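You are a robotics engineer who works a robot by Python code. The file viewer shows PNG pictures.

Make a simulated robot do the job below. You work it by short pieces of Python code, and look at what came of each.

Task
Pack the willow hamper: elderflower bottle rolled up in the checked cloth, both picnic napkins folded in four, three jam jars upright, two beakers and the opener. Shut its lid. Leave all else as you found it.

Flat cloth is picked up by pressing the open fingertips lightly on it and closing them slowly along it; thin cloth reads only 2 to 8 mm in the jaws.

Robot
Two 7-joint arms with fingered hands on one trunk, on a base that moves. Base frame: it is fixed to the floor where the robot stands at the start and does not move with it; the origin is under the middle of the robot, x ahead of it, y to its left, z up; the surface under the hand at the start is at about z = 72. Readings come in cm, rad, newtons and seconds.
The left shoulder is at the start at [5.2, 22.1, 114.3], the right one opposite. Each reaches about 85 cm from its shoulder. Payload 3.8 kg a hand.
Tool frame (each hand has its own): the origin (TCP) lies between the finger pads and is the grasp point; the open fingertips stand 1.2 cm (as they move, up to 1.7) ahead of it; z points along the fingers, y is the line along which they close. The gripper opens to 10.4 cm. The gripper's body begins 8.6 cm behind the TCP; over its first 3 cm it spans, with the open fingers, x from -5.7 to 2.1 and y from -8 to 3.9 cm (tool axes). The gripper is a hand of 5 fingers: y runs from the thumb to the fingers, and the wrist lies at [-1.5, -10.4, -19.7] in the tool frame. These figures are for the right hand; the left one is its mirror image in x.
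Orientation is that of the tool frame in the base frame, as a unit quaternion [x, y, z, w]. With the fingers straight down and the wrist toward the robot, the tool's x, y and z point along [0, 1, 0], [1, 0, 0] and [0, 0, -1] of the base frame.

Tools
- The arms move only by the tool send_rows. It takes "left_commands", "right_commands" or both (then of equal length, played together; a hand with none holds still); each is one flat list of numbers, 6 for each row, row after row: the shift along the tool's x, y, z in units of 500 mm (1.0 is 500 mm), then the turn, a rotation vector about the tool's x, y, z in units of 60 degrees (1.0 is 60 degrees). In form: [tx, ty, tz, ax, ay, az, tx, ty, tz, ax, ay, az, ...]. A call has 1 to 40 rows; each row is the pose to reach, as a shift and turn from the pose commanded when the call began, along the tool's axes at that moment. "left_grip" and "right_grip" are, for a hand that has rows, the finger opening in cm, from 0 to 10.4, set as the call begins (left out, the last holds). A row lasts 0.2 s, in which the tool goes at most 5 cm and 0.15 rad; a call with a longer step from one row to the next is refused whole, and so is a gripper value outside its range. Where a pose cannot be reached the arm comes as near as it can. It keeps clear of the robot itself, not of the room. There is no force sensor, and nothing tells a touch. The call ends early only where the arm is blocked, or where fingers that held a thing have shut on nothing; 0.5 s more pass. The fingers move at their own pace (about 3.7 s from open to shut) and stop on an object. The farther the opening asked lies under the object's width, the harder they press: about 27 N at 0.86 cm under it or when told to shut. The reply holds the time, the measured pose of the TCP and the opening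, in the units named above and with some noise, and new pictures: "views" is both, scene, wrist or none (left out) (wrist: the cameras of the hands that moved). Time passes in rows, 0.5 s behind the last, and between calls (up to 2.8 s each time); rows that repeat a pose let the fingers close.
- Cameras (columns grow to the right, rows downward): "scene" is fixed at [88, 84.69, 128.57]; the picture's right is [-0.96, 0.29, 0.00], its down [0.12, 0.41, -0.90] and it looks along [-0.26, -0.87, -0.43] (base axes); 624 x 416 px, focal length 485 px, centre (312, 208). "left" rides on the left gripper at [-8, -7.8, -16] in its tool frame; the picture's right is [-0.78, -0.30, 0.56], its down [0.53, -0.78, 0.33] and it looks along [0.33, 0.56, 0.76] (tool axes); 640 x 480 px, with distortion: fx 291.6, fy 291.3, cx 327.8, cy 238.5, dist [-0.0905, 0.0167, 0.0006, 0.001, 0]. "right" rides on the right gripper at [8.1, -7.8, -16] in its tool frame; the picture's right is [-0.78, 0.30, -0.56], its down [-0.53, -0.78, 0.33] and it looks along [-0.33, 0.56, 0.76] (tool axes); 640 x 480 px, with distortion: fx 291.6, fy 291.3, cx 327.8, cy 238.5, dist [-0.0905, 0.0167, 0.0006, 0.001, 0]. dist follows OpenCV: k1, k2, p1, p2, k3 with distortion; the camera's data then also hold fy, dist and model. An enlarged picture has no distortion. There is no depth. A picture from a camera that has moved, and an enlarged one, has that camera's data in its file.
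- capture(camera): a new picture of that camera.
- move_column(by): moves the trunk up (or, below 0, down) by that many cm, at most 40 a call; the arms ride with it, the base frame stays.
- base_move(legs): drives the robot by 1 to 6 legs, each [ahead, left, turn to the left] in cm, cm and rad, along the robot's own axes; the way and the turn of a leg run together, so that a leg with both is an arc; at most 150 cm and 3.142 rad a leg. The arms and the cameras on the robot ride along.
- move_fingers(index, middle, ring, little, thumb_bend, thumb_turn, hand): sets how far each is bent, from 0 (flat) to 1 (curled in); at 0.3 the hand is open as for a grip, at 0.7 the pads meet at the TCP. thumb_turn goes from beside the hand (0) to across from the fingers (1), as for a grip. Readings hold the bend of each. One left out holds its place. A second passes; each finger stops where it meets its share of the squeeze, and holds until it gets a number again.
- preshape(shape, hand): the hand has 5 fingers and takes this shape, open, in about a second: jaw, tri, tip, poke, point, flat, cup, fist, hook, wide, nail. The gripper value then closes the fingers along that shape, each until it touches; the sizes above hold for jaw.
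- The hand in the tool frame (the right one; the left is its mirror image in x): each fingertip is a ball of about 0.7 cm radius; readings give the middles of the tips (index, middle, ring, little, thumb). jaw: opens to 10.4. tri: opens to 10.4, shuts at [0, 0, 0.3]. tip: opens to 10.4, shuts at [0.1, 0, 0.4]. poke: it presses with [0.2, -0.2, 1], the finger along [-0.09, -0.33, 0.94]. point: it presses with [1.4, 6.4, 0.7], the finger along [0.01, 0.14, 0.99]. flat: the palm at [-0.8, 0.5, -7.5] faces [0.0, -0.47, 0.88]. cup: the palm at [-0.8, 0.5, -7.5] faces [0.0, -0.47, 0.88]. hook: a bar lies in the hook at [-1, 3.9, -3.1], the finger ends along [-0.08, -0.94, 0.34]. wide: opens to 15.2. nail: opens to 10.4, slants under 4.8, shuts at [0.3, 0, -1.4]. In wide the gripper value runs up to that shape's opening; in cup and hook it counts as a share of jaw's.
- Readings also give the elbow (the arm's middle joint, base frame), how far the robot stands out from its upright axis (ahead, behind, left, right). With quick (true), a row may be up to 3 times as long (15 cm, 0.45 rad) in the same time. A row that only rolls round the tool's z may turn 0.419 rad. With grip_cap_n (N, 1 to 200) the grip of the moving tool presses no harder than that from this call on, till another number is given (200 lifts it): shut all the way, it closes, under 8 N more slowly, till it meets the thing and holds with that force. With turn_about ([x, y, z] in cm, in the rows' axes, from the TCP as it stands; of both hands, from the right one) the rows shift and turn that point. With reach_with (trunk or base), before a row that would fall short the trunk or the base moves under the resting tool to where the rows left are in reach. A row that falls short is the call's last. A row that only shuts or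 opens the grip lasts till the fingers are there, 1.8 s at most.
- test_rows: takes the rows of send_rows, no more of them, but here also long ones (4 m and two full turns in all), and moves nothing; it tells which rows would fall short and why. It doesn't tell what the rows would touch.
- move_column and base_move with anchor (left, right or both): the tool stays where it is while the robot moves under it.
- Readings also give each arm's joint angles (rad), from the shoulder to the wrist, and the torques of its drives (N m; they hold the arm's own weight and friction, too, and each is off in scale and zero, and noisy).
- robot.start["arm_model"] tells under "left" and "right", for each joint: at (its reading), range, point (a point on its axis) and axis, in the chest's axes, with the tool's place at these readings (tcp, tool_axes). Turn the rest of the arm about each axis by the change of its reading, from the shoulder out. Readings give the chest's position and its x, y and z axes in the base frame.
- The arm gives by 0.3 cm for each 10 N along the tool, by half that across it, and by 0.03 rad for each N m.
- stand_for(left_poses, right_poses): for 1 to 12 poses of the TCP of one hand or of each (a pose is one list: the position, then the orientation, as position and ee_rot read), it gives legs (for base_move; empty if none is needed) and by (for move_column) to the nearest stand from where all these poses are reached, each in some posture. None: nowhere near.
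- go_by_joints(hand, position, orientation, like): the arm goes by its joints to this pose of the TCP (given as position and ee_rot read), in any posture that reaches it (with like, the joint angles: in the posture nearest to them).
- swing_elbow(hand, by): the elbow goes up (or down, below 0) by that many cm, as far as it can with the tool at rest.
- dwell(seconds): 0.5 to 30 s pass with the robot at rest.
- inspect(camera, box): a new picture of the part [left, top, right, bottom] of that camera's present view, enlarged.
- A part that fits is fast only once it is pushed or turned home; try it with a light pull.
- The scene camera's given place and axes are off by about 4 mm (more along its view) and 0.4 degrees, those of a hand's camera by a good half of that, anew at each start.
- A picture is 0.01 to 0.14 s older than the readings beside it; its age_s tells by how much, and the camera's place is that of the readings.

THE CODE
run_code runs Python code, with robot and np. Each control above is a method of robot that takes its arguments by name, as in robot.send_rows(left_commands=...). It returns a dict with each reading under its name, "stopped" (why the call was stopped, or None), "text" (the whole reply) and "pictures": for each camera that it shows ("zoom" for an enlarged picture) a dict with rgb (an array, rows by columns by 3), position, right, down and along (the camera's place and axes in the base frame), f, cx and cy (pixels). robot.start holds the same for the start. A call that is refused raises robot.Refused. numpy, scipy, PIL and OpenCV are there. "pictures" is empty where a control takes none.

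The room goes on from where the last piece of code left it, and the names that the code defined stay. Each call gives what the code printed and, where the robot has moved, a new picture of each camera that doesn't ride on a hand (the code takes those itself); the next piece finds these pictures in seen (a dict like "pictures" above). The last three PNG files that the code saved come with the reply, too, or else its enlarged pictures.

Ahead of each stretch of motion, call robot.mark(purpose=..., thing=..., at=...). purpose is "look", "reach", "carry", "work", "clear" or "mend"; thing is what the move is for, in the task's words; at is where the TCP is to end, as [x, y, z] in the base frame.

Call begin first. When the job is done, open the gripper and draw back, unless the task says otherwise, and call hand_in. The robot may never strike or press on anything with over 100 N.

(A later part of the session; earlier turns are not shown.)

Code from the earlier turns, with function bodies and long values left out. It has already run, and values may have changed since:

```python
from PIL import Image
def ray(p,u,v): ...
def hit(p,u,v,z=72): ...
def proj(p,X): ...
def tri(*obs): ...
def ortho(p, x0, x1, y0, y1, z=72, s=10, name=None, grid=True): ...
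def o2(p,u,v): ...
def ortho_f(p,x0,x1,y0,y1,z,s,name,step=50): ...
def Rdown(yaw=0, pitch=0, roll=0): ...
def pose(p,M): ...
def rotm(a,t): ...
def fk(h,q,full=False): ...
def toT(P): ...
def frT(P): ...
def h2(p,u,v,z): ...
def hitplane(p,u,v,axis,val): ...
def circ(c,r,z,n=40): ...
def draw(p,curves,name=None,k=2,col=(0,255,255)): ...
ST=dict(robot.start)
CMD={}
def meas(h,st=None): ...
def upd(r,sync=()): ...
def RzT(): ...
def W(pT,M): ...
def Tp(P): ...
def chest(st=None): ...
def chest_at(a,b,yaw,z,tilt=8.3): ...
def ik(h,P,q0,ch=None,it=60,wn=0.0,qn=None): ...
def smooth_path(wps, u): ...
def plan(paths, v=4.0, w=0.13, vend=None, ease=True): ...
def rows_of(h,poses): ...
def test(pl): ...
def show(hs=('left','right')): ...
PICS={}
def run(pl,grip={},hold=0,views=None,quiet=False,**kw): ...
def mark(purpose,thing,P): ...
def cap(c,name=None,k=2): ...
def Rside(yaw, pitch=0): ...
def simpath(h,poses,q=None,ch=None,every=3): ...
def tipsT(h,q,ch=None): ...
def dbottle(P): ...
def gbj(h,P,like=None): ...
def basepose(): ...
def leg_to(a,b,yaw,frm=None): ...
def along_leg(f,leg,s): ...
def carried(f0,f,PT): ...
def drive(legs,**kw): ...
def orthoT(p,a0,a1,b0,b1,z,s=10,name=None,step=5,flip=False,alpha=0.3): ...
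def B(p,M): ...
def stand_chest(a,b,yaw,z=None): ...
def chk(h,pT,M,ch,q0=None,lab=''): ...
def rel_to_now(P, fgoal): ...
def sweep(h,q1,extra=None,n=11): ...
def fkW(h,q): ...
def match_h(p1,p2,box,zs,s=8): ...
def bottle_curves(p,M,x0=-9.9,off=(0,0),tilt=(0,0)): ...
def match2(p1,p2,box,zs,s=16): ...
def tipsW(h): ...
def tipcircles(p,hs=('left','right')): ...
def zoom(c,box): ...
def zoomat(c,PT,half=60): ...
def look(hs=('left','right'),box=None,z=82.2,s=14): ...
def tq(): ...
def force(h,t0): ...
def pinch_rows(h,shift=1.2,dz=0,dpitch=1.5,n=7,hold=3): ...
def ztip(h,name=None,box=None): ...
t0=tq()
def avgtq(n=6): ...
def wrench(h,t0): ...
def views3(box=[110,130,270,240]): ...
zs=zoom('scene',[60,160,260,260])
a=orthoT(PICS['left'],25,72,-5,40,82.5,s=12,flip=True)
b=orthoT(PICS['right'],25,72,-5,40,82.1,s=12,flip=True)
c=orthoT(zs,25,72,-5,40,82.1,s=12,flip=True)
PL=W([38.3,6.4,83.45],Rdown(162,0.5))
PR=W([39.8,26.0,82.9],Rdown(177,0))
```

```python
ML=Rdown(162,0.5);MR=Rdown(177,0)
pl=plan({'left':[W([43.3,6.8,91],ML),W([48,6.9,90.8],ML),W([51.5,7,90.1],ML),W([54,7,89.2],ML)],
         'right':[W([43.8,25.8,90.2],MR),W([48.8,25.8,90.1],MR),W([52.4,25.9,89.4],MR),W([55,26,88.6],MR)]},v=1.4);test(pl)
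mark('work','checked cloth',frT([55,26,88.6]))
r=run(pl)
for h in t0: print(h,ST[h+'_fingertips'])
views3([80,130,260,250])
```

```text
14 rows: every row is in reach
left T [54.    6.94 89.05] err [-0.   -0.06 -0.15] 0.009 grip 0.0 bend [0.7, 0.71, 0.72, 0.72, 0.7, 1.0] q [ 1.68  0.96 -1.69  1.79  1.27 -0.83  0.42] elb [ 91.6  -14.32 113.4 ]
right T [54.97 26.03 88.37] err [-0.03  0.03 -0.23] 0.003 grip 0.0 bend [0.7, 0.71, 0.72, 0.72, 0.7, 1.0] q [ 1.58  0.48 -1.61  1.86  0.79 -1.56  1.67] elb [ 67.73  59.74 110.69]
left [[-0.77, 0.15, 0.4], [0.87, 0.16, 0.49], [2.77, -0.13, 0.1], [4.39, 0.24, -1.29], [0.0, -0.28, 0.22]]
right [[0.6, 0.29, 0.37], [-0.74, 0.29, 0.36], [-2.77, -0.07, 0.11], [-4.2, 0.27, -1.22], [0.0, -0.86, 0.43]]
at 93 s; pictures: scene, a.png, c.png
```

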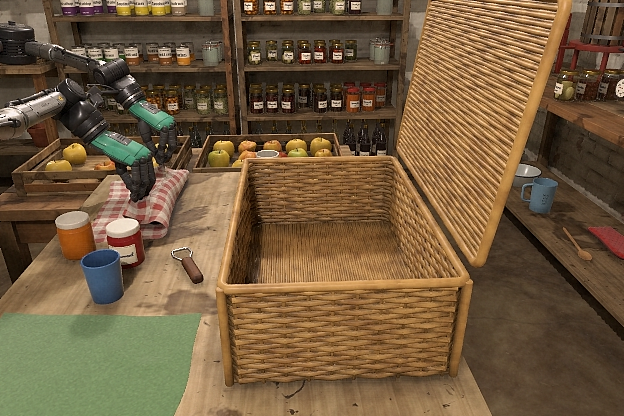

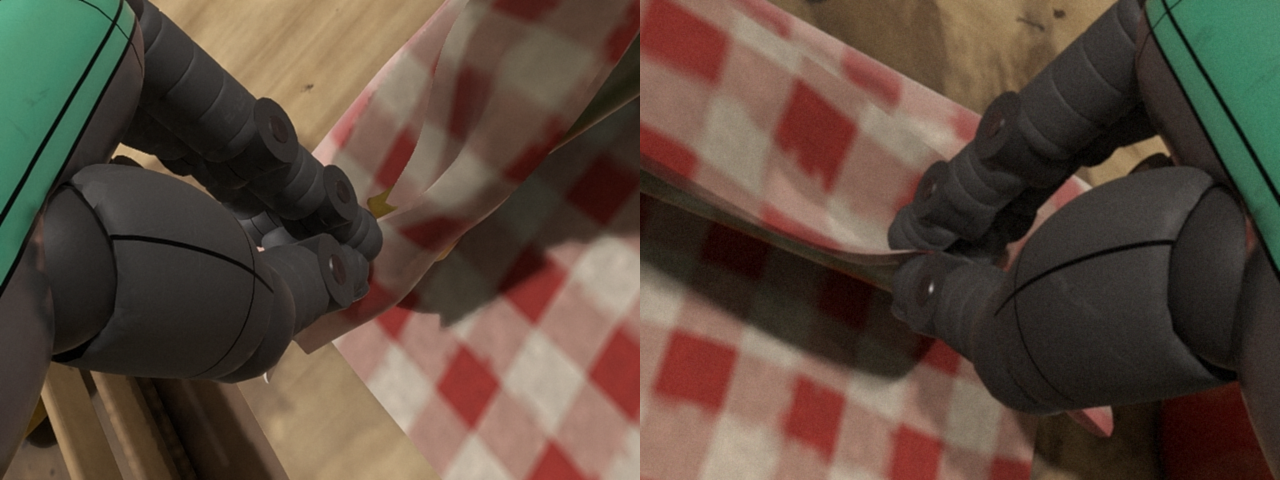

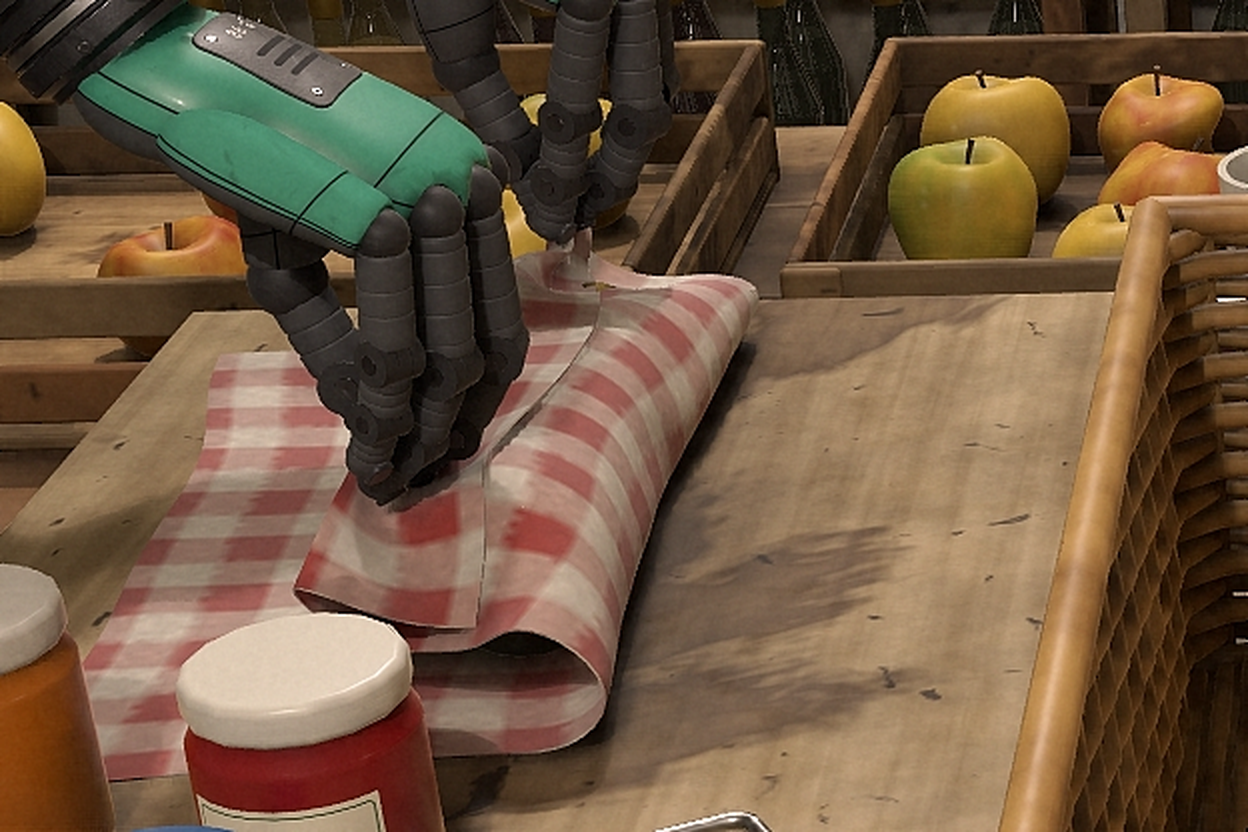

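```python
pl=plan({'left':[W([55.6,7,88.3],ML),W([56.2,7,86.8],ML)],'right':[W([57,26,87.7],MR),W([57.6,26,86.2],MR)]},v=1.2)
mark('work','checked cloth',frT([57.6,26,86.2]))
r=run(pl)
zs=zoom('scene',[80,130,260,250]);draw(zs,[],'b.png',k=2)
pl=plan({'left':[W([57.4,6.8,87.3],ML),W([57.6,6.5,93],Rdown(160,5))],'right':[W([58.8,26,86.8],MR),W([59,27.5,94],MR)]},v=[0.3,2.5])
mark('clear','checked cloth',frT([59,27.5,94]))
r=run(pl,grip={'left':3.5,'right':3.5})
zs=zoom('scene',[80,130,260,250]);draw(zs,[],'c.png',k=2)
a=cap('left');b=cap('right');Image.fromarray(np.hstack([a['rgb'],b['rgb']])).save('a.png')
```

```text
left T [56.15  6.88 86.69] err [-0.05 -0.12 -0.11] 0.011 grip 0.0 bend [0.7, 0.71, 0.72, 0.72, 0.7, 1.0] q [ 1.64  1.02 -1.7   1.87  1.19 -0.8   0.47] elb [ 92.99 -15.02 112.48]
right T [57.74 26.02 86.09] err [ 0.14  0.02 -0.11] 0.003 grip 0.0 bend [0.7, 0.71, 0.72, 0.72, 0.7, 1.0] q [ 1.55  0.47 -1.66  1.92  0.74 -1.58  1.75] elb [ 67.84  59.68 109.63]
left T [57.43  6.34 92.84] err [-0.17 -0.16 -0.16] 0.011 grip 3.56 bend [0.57, 0.56, 0.56, 0.57, 0.56, 1.0] q [ 1.73  1.14 -1.67  1.99  1.28 -0.81  0.41] elb [ 96.13 -16.26 114.3 ]
right T [58.95 27.54 93.78] err [-0.05  0.04 -0.22] 0.004 grip 3.53 bend [0.56, 0.56, 0.56, 0.56, 0.57, 1.0] q [ 1.66  0.54 -1.54  2.04  0.89 -1.71  1.71] elb [ 67.75  61.39 112.89]
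at 98 s; pictures: scene, b.png, c.png, a.png
```

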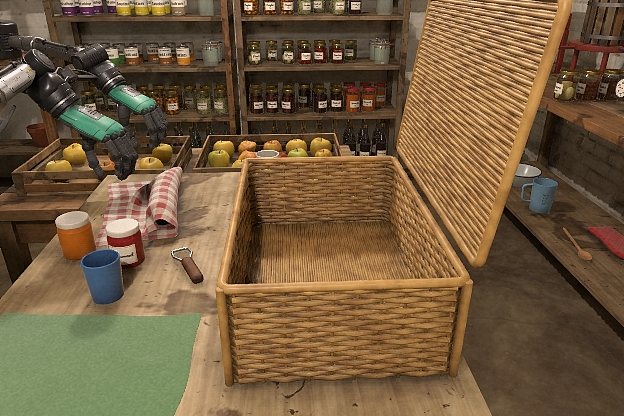

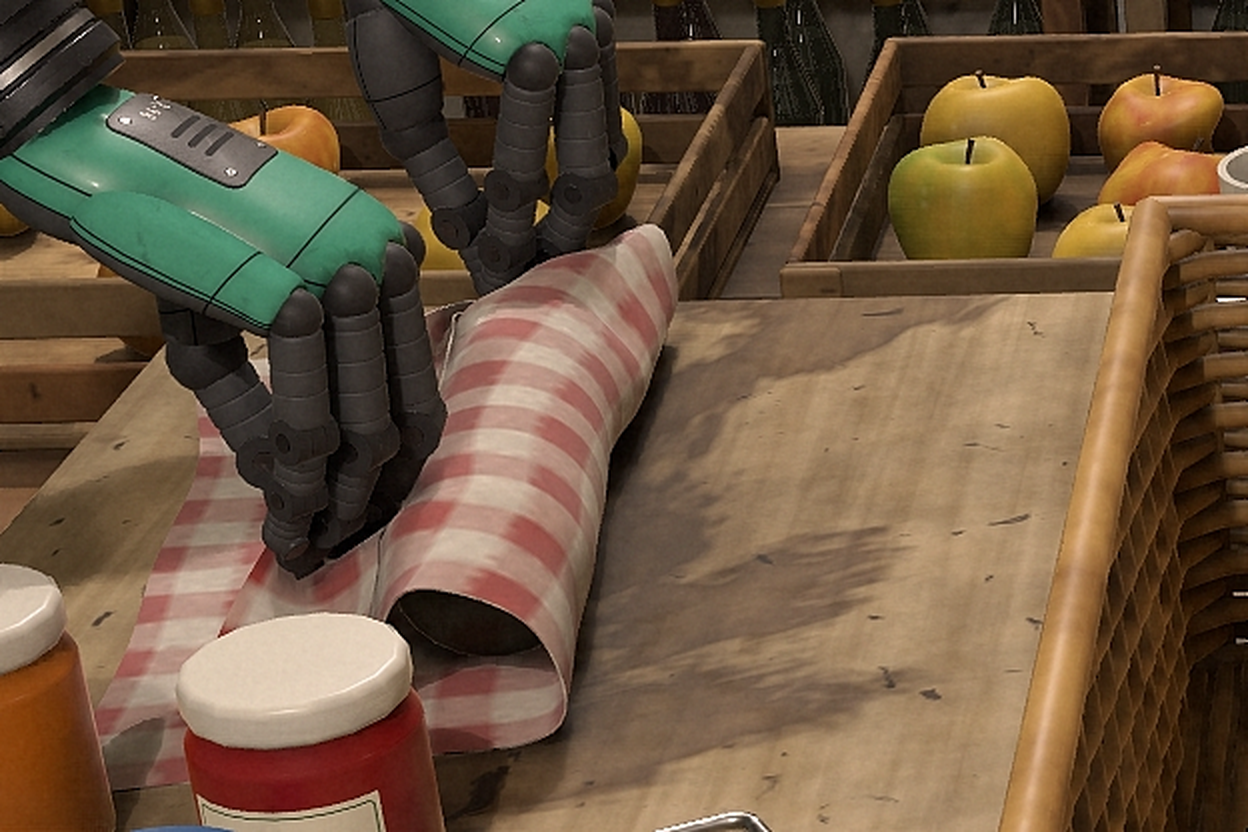

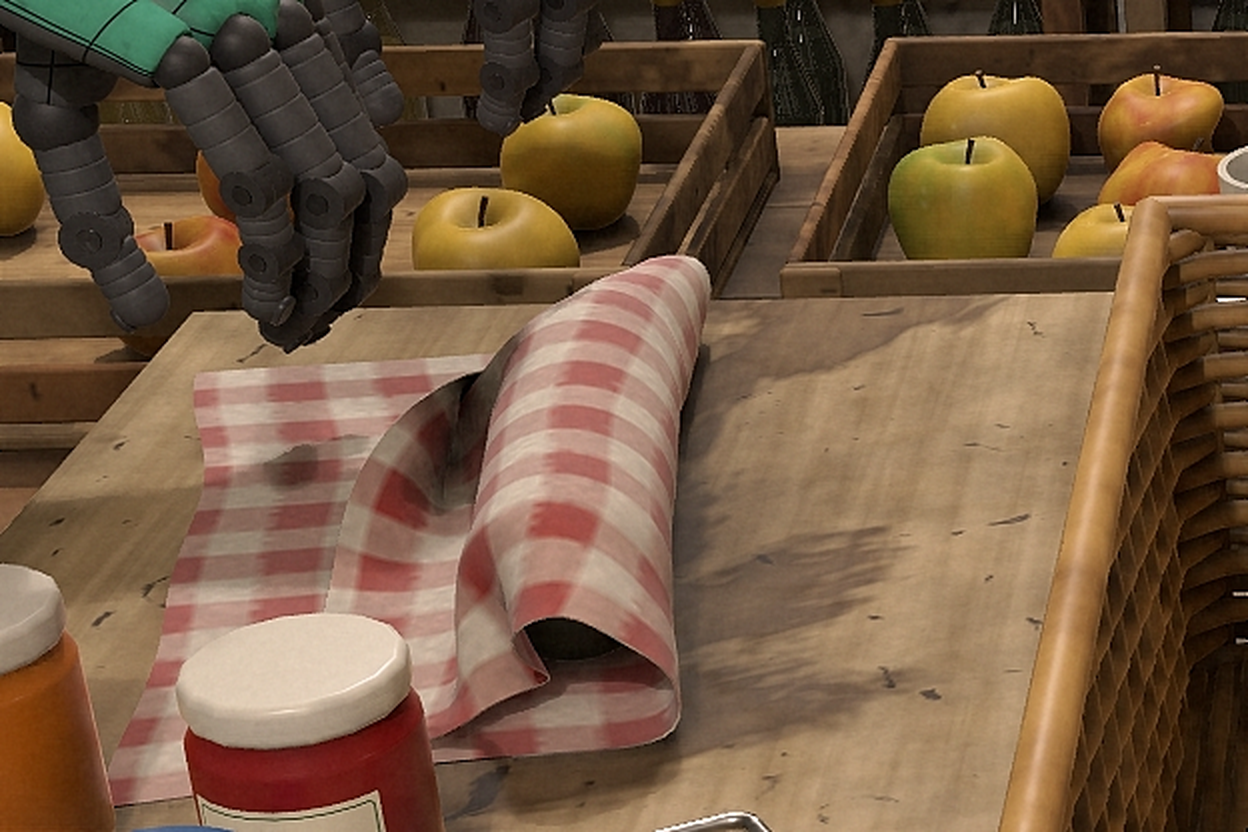

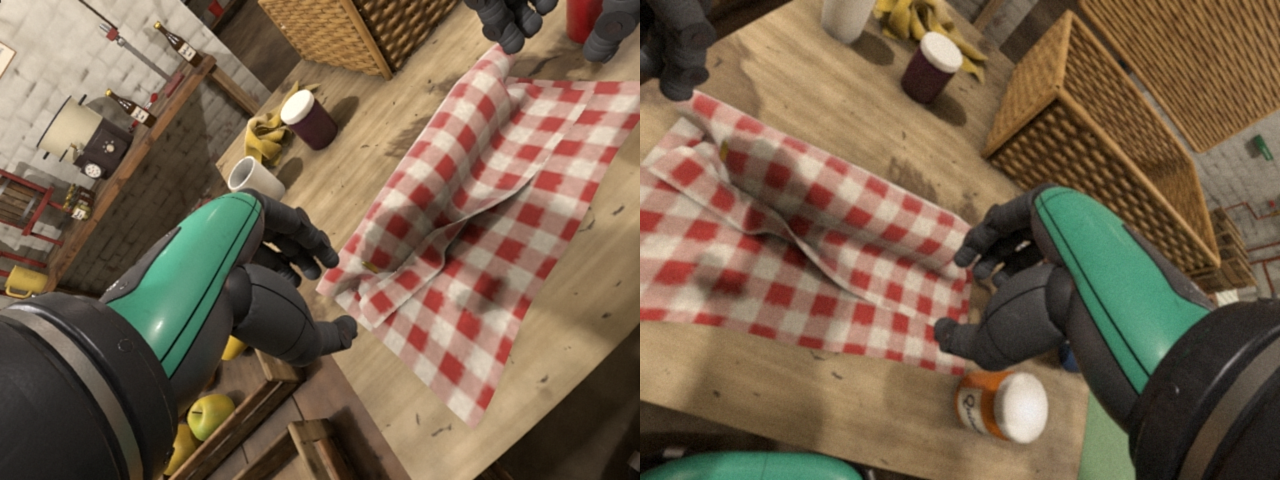

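```python
a=orthoT(PICS['left'],35,75,-5,45,82.5,s=15,flip=True);b=orthoT(PICS['right'],35,75,-5,45,82.2,s=15,flip=True)
c=orthoT(PICS['left'],35,75,-5,45,85.2,s=15,flip=True);d=orthoT(PICS['right'],35,75,-5,45,84.9,s=15,flip=True)
Image.fromarray(np.vstack([np.hstack([a,b]),np.hstack([c,d])])).save('a.png')
z=zoom('right',[0,60,360,330]);draw(z,[],'b.png',k=2)
```

```text
at 98 s; pictures: a.png, b.png
```

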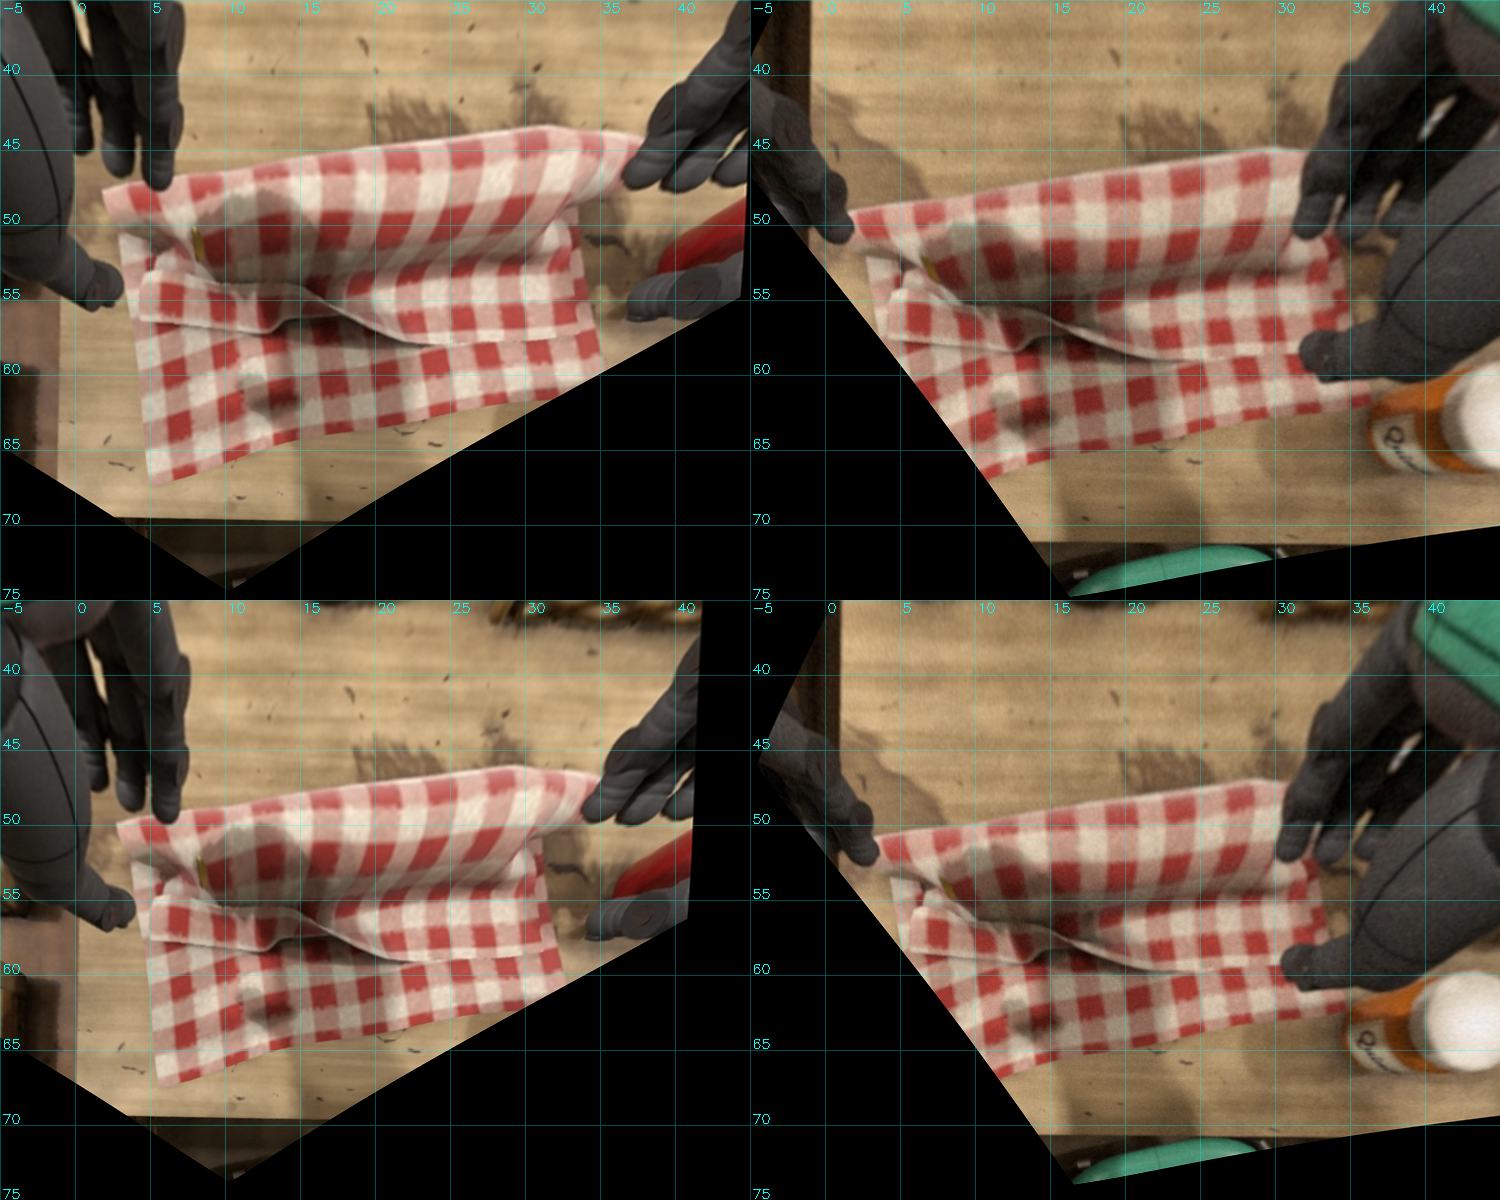

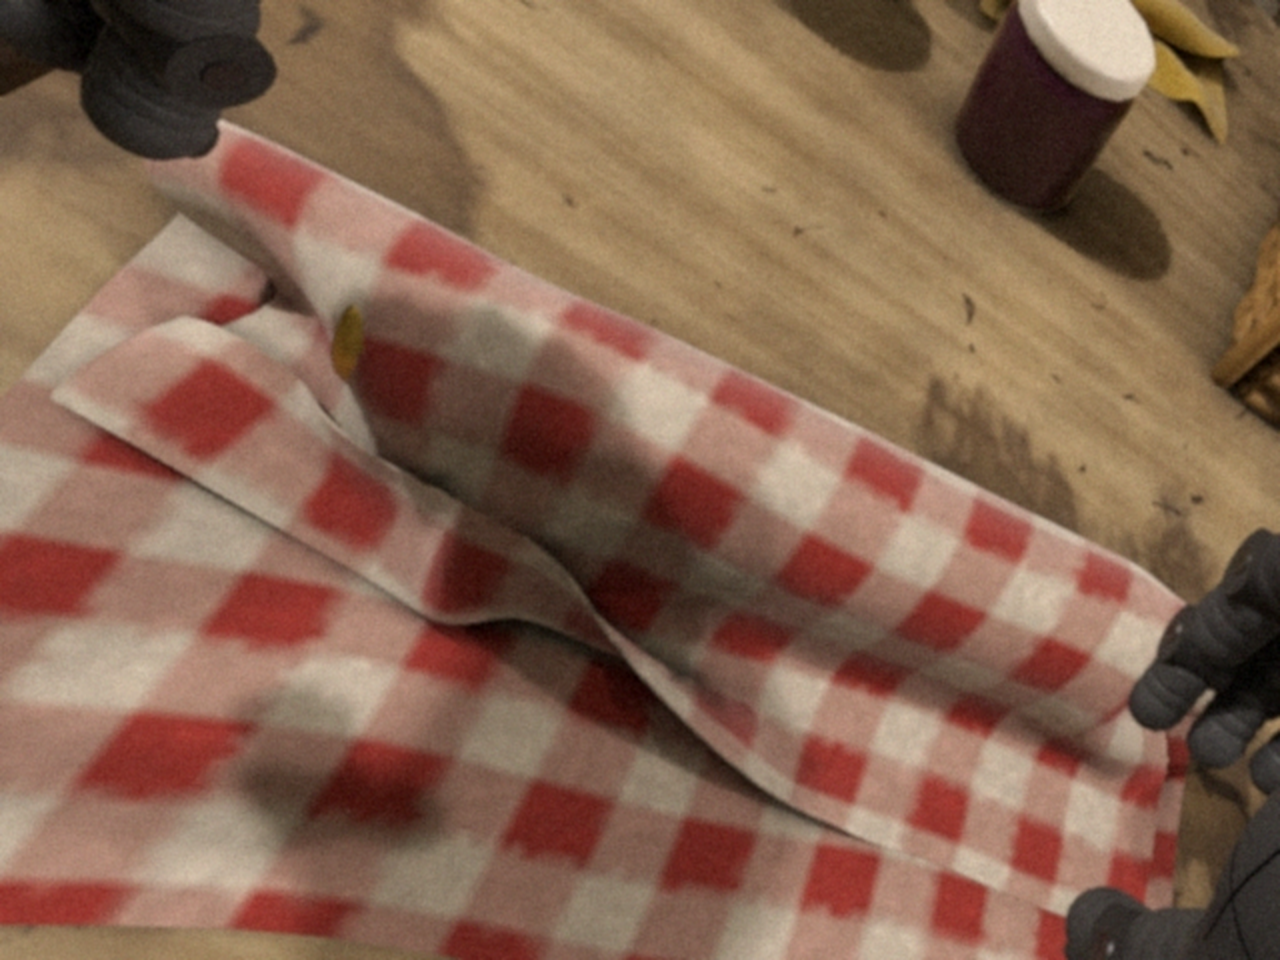

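```python
mark('reach','elderflower bottle',frT([46,19,81]))
r=upd(robot.preshape(shape='flat',hand='left'));show(['left'])
ft=np.array(ST['left_fingertips']);print(ft)
n=np.array([0,-0.47,0.88]);e=np.array([0,0.88,0.47]);pal=np.array([0.8,0.5,-7.5])
print('below palm',(ft-pal)@n,'ahead of palm',(ft-pal)@e)
zs=zoom('scene',[40,60,240,200]);draw(zs,[],'c.png',k=2);cap('right','b.png');cap('left','a.png')
```

```text
left T [57.42  6.35 92.82] err [-0.18 -0.15 -0.18] 0.011 grip 9.6 bend [0.04, 0.05, 0.03, 0.08, 0.34, 0.18] q [ 1.73  1.14 -1.67  1.99  1.28 -0.81  0.41] elb [ 96.13 -16.26 114.3 ]
[[-1.05  9.24 -2.06]
 [ 1.13  9.97 -1.25]
 [ 3.2   9.35 -1.95]
 [ 5.39  7.2  -3.22]
 [-4.41  5.36 -4.59]]
below palm [0.68 1.05 0.72 0.62 0.28] ahead of palm [10.25 11.27 10.4   7.91  5.64]
at 99 s; pictures: scene, c.png, b.png, a.png
```

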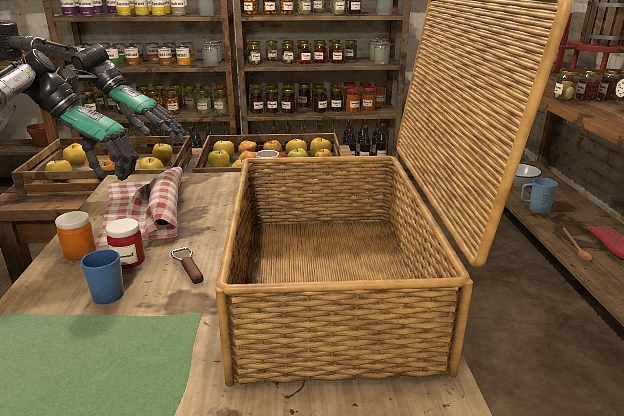

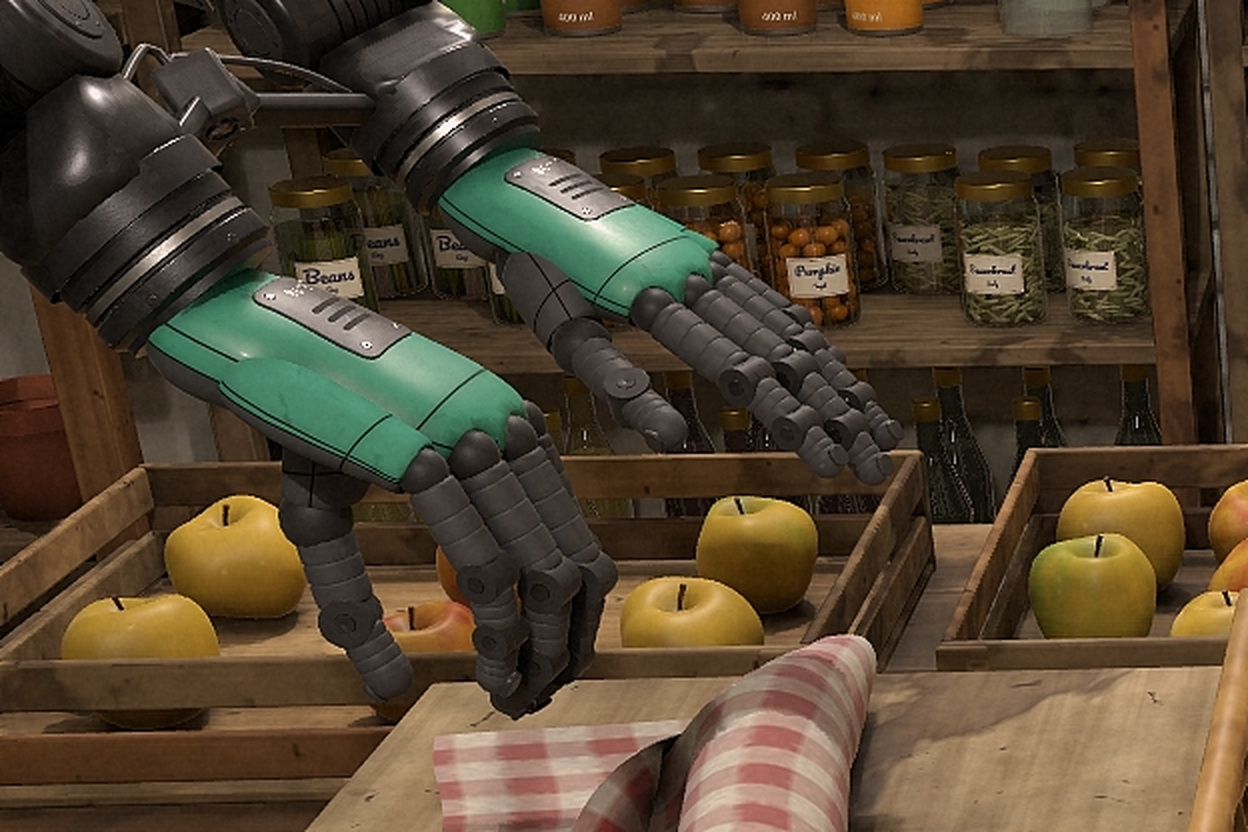

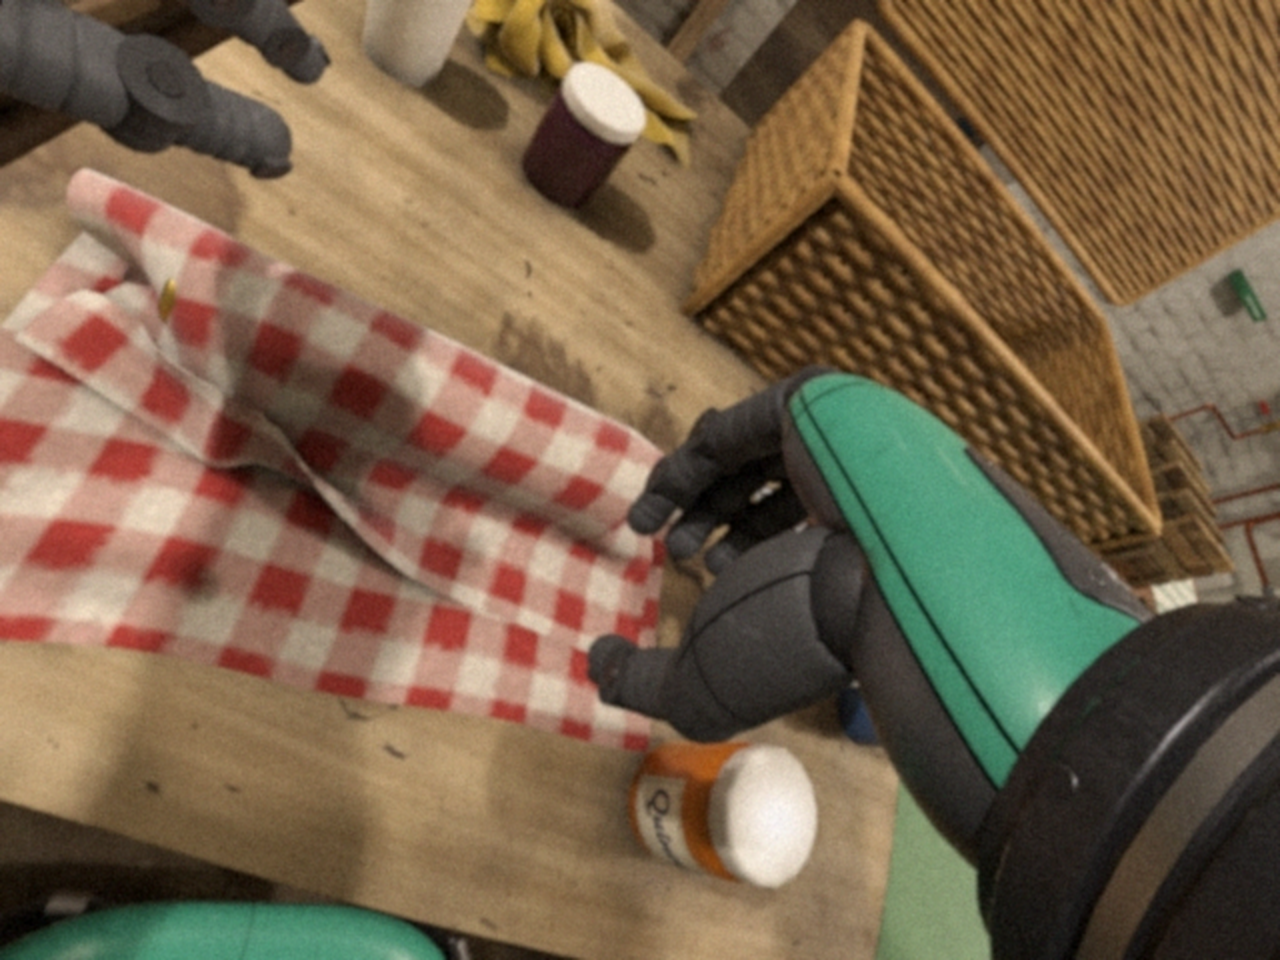

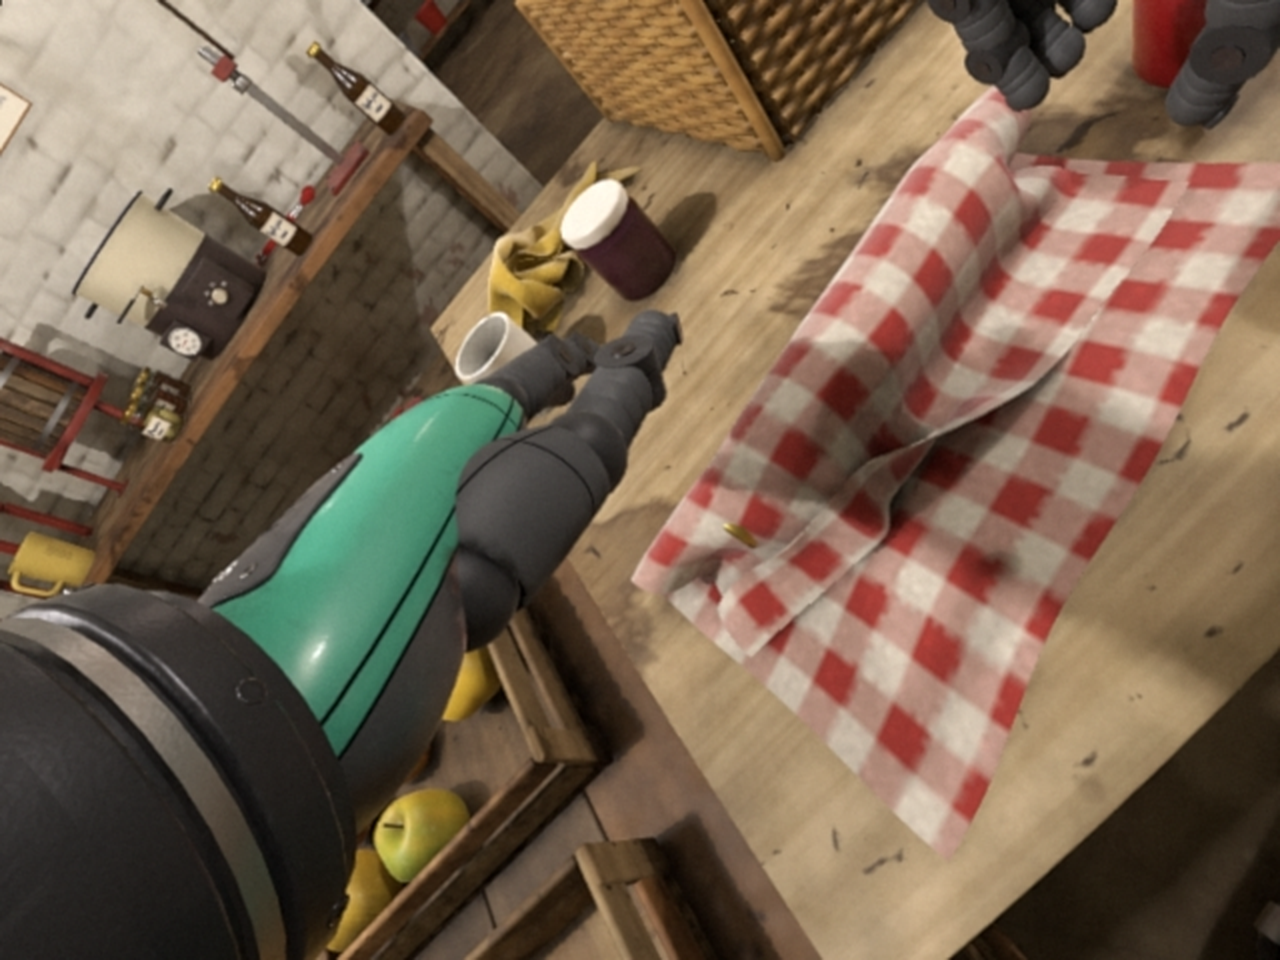

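```python
Lc=PICS['left'];pl_,Ml_=meas('left')
tipW=tipsW('left');uv=(proj(zs,tipW)+0.5)*2-0.5;print(uv.round(0));off=uv[4]-[663,422];print(off)
for nme,(a,b) in {'tip':((655,337),(663,422)),'IP':((630,375),(620,392)),'MCP':((590,440),(585,348)),'CMC':((490,585),(520,275)),'idx MCP':((505,398),(655,310))}.items():
    X,er=tri(o2(Lc,*a),o2(zs,*(np.array(b)+off)));t=Ml_.T@(X-pl_);print(nme,t,er,'below',((t-pal)@n).round(2),'ahead',((t-pal)@e).round(2))
```

```text
[[842. 456.]
 [891. 461.]
 [900. 429.]
 [874. 384.]
 [694. 416.]]
[30.52 -5.75]
tip [-4.31  5.11 -4.39] [0.2, 0.2] below 0.57 ahead 5.52
IP [-3.68  3.17 -5.49] [0.06, 0.06] below 0.51 ahead 3.29
MCP [-2.54  1.08 -6.79] [0.21, 0.21] below 0.35 ahead 0.85
CMC [-0.88 -2.42 -9.17] [0.31, 0.31] below -0.09 ahead -3.35
idx MCP [-0.92  3.34 -7.72] [0.34, 0.34] below -1.53 ahead 2.4
at 99 s; pictures: none, as the robot has not moved
```

```python
def flat_spheres():
    def P(x,s,d): return pal+np.array([x-0.8,0,0])+s*e+d*n
    segs=[(P(-0.9,-3.35,-0.1),P(-1.7,-1.2,0.15),1.35,1.6),(P(-1.7,-1.2,0.15),P(-2.55,0.85,0.35),1.6,1.1),(P(-2.55,0.85,0.35),P(-3.7,3.3,0.45),1.1,0.9),(P(-3.7,3.3,0.45),ft[4],0.9,0.7)]
    for x,s,t in [(-0.9,2.4,ft[0]),(1.0,2.6,ft[1]),(2.8,2.2,ft[2]),(4.5,1.5,ft[3])]: segs.append((P(x,s,-1.4),t,0.9,0.7))
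    C=[];Rr_=[]
    for a,b,r0,r1 in segs:
        for u in np.linspace(0,1,12): C.append(a+(b-a)*u);Rr_.append(r0+(r1-r0)*u)
    return np.array(C),np.array(Rr_)
FC,FR=flat_spheres()
def stroke(yaw,pitch,c0,dirdeg,s0,Lroll,ztop,rb=2.8,n_=25,xlat=-1.0):
    M=Rdown(yaw,pitch);d=np.array([np.cos(np.radians(dirdeg)),np.sin(np.radians(dirdeg)),0]);ax=np.array([-d[1],d[0],0])
    Cw=FC@M.T;mid=M@(pal+np.array([xlat-0.8,0,0])+4.5*e)
    out=[];sc=-(Cw-M@pal)@d
    for u in np.linspace(0,Lroll,n_):
        c=np.array([c0[0],c0[1],0])+d*u;s=s0+u
        p=c+d*s-(M@pal@d)*d-(mid@ax)*ax
        dx=sc-s;ok=np.abs(dx)<FR+rb
        zc=(np.sqrt((FR+rb)[ok]**2-dx[ok]**2)-Cw[ok,2]).max()
        p[2]=ztop-rb+zc;out.append((p,M))
    return out,sc.max()
st,smax=stroke(168,30,(50.7,21.3),7,-2.0,12.5,87.95)
print(smax,np.array([p for p,M in st[::2]]))
MLr=st[0][1]
Rwait=W([54,42,101],Rdown(195,10))
pl=plan({'left':[W(st[0][0]+[2,-5,7],MLr),W(st[0][0]+[0,0,1.0],MLr)],'right':[W([56,38,99],Rdown(190,8)),Rwait]},v=[3.5,2.5])
test({'left':pl['left']+[W(p-[0,0,0.5],M) for p,M in st[::2]],'right':pl['right']+[Rwait]*13})
```

```text
10.816627255613467 [[46.02 19.39 82.99]
 [48.09 19.64 82.88]
 [50.16 19.9  82.64]
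 [52.23 20.15 82.51]
 [54.29 20.4  82.41]
 [56.36 20.66 82.19]
 [58.43 20.91 81.95]
 [60.5  21.17 81.59]
 [62.56 21.42 81.72]
 [64.63 21.67 81.96]
 [66.7  21.93 82.21]
 [68.77 22.18 82.35]
 [70.84 22.44 82.57]]
22 rows: every row is in reach
at 99 s; pictures: scene
```

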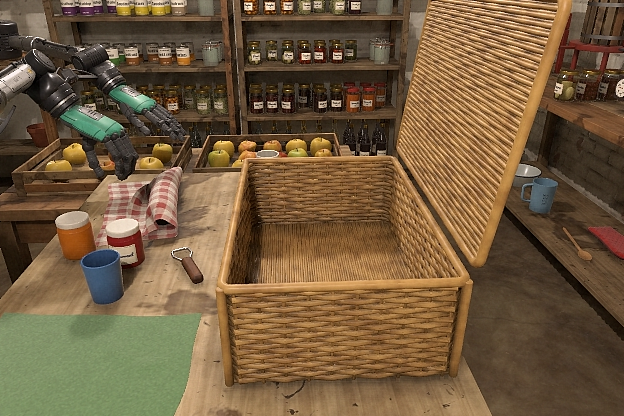

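```python
Rwait=W([55,39,101],Rdown(205,8))
pl=plan({'left':[W(st[0][0]+[2,-5,7],MLr),W(st[0][0]+[0,0,1.2],MLr),W(st[0][0]+[0,0,-0.4],MLr)],'right':[W([56,36,99],Rdown(192,6)),Rwait,Rwait]},v=[3.5,2.5,0.8])
test({'left':pl['left']+[W(p-[0,0,0.5],M) for p,M in st[::2]],'right':pl['right']+[Rwait]*13})
mark('reach','elderflower bottle',frT(st[0][0]))
r=run(pl);print(ST['left_fingertips'])
zs=zoom('scene',[60,120,260,250]);draw(zs,[],'c.png',k=2);cap('right','b.png')
```

```text
24 rows: every row is in reach
left T [45.99 19.24 82.37] err [-0.03 -0.15 -0.22] 0.011 grip 9.6 bend [0.0, 0.0, 0.0, 0.0, 0.7, 0.0] q [ 1.2   0.65 -1.5   1.67 -0.02 -0.63  1.34] elb [ 87.4  -8.1 102.2]
right T [ 54.98  39.04 100.68] err [-0.02  0.04 -0.32] 0.004 grip 3.53 bend [0.56, 0.56, 0.56, 0.56, 0.57, 1.0] q [ 1.72  1.16 -1.43  2.27  1.03 -1.2   0.98] elb [ 77.   76.8 114.9]
[[-1.09, 9.63, -2.46], [1.09, 10.61, -1.91], [3.35, 9.79, -2.48], [5.49, 7.58, -3.59], [-3.97, 5.66, -4.73]]
at 103 s; pictures: scene, c.png, b.png
```

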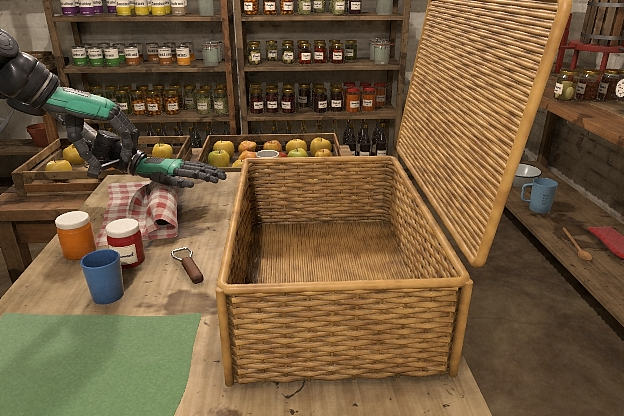

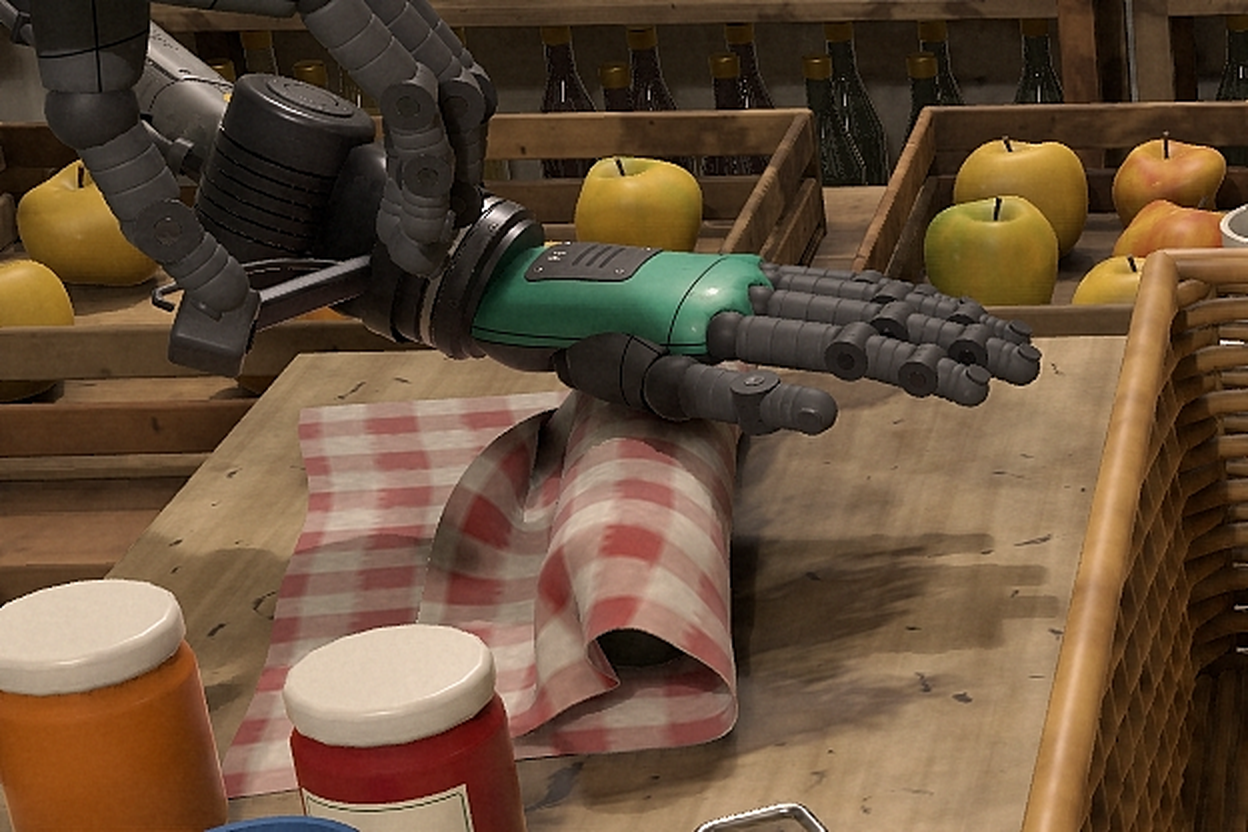

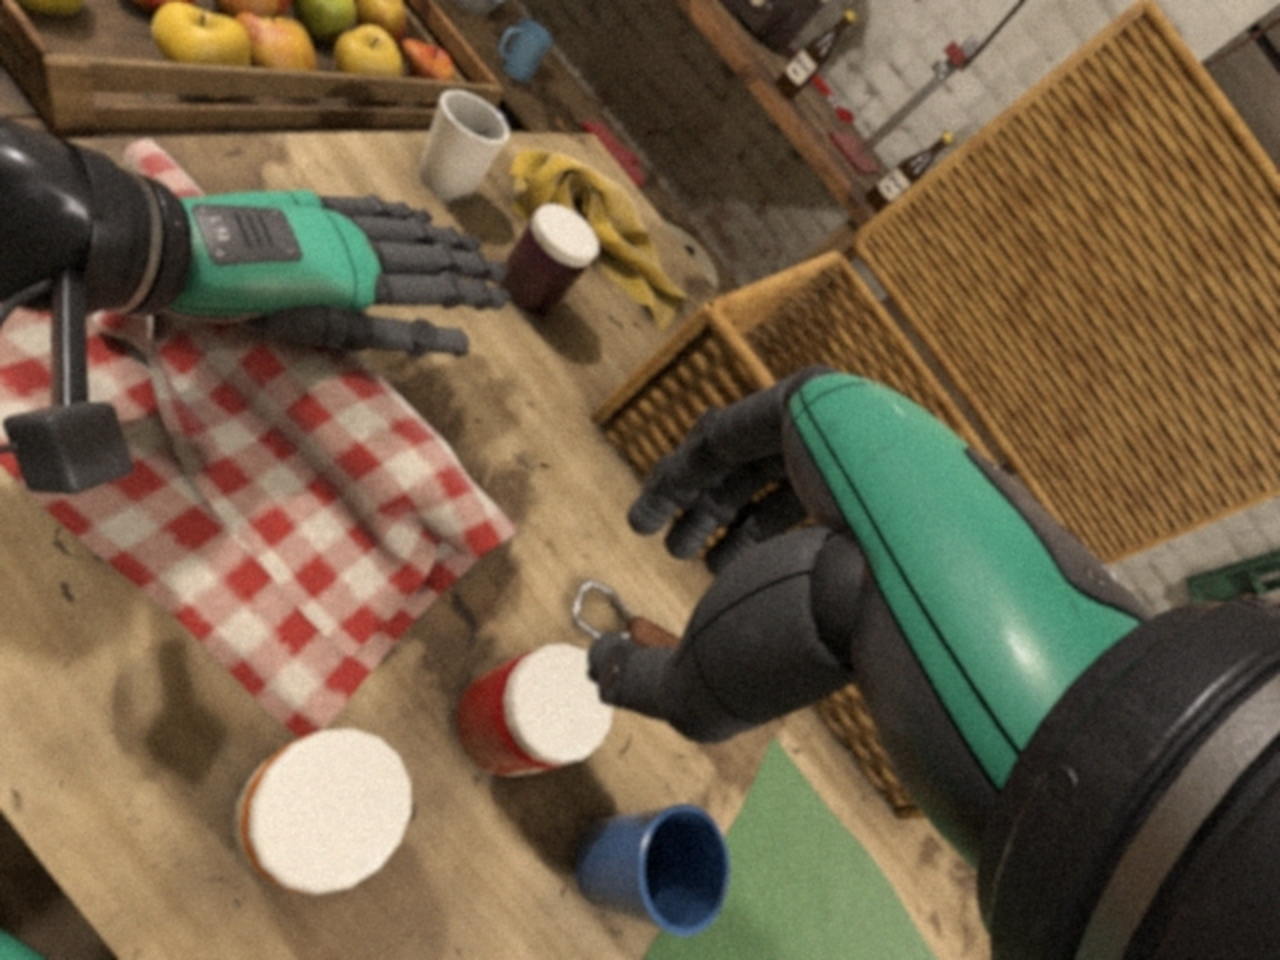

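```python
CMD['right']=meas('right');CMD['left']=meas('left')
ft=np.array(ST['left_fingertips']);print((ft-pal)@n,(ft-pal)@e)
FC,FR=flat_spheres()
st,smax=stroke(168,30,(50.7,21.3),7,-2.0,12.8,87.95);print(smax,np.array([p for p,M in st[::2]]))
t0=tq()
mark('work','elderflower bottle',frT(st[-1][0]))
r=run(plan({'left':[W([46.0,19.35,81.6],MLr)]},v=0.6));print(force('left',t0),ST['left_fingertips'])
```

```text
[0.14 0.17 0.05 0.11 0.01] [10.4  11.52 10.53  8.07  5.84]
11.01564298746762 [[46.02 19.39 82.99]
 [48.14 19.65 82.88]
 [50.26 19.91 82.63]
 [52.37 20.17 82.5 ]
 [54.49 20.43 82.39]
 [56.61 20.69 82.1 ]
 [58.73 20.95 81.76]
 [60.84 21.21 81.39]
 [62.96 21.47 81.35]
 [65.08 21.73 81.53]
 [67.2  21.99 81.71]
 [69.31 22.25 81.71]
 [71.43 22.51 81.68]]
left T [46.05 19.44 82.05] err [0.05 0.09 0.45] 0.011 grip 9.6 bend [0.0, 0.0, 0.0, 0.0, 0.7, 0.0] q [ 1.18  0.65 -1.49  1.66 -0.04 -0.62  1.35] elb [ 87.59  -7.93 101.71]
[ 2.88 -1.34  7.3 ] [[-1.09, 9.63, -2.46], [1.09, 10.61, -1.91], [3.35, 9.79, -2.48], [5.49, 7.58, -3.59], [-3.92, 5.7, -4.71]]
at 104 s; pictures: scene
```

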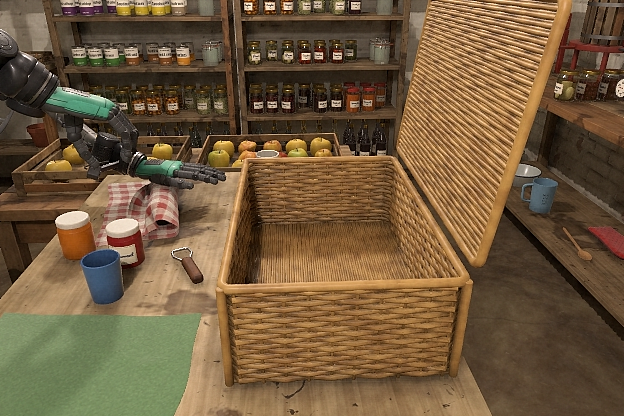

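```python
offs=np.linspace(-1.4,-0.8,len(st))
rows=[W(p+[0,0,o],M) for (p,M),o in zip(st,offs)]
r=run({'left':rows[1:13]});print(ST['left_fingertips'],ST['left_joint torques'])
zs=zoom('scene',[60,120,260,250]);draw(zs,[],'c.png',k=2);cap('right','b.png')
```

```text
left T [58.71 21.15 81.37] err [-0.02  0.2   0.71] 0.026 grip 9.6 bend [0.0, 0.0, 0.0, 0.0, 0.71, 0.0] q [ 0.98  0.86 -1.5   2.1  -0.31 -0.86  1.48] elb [ 94.14 -11.58 100.21]
[[-1.09, 9.63, -2.46], [1.09, 10.61, -1.91], [3.35, 9.79, -2.48], [5.49, 7.58, -3.59], [-4.0, 5.71, -4.81]] [6.28, 4.6, 1.65, 1.08, 0.22, 0.13, -0.8]
at 107 s; pictures: scene, c.png, b.png
```

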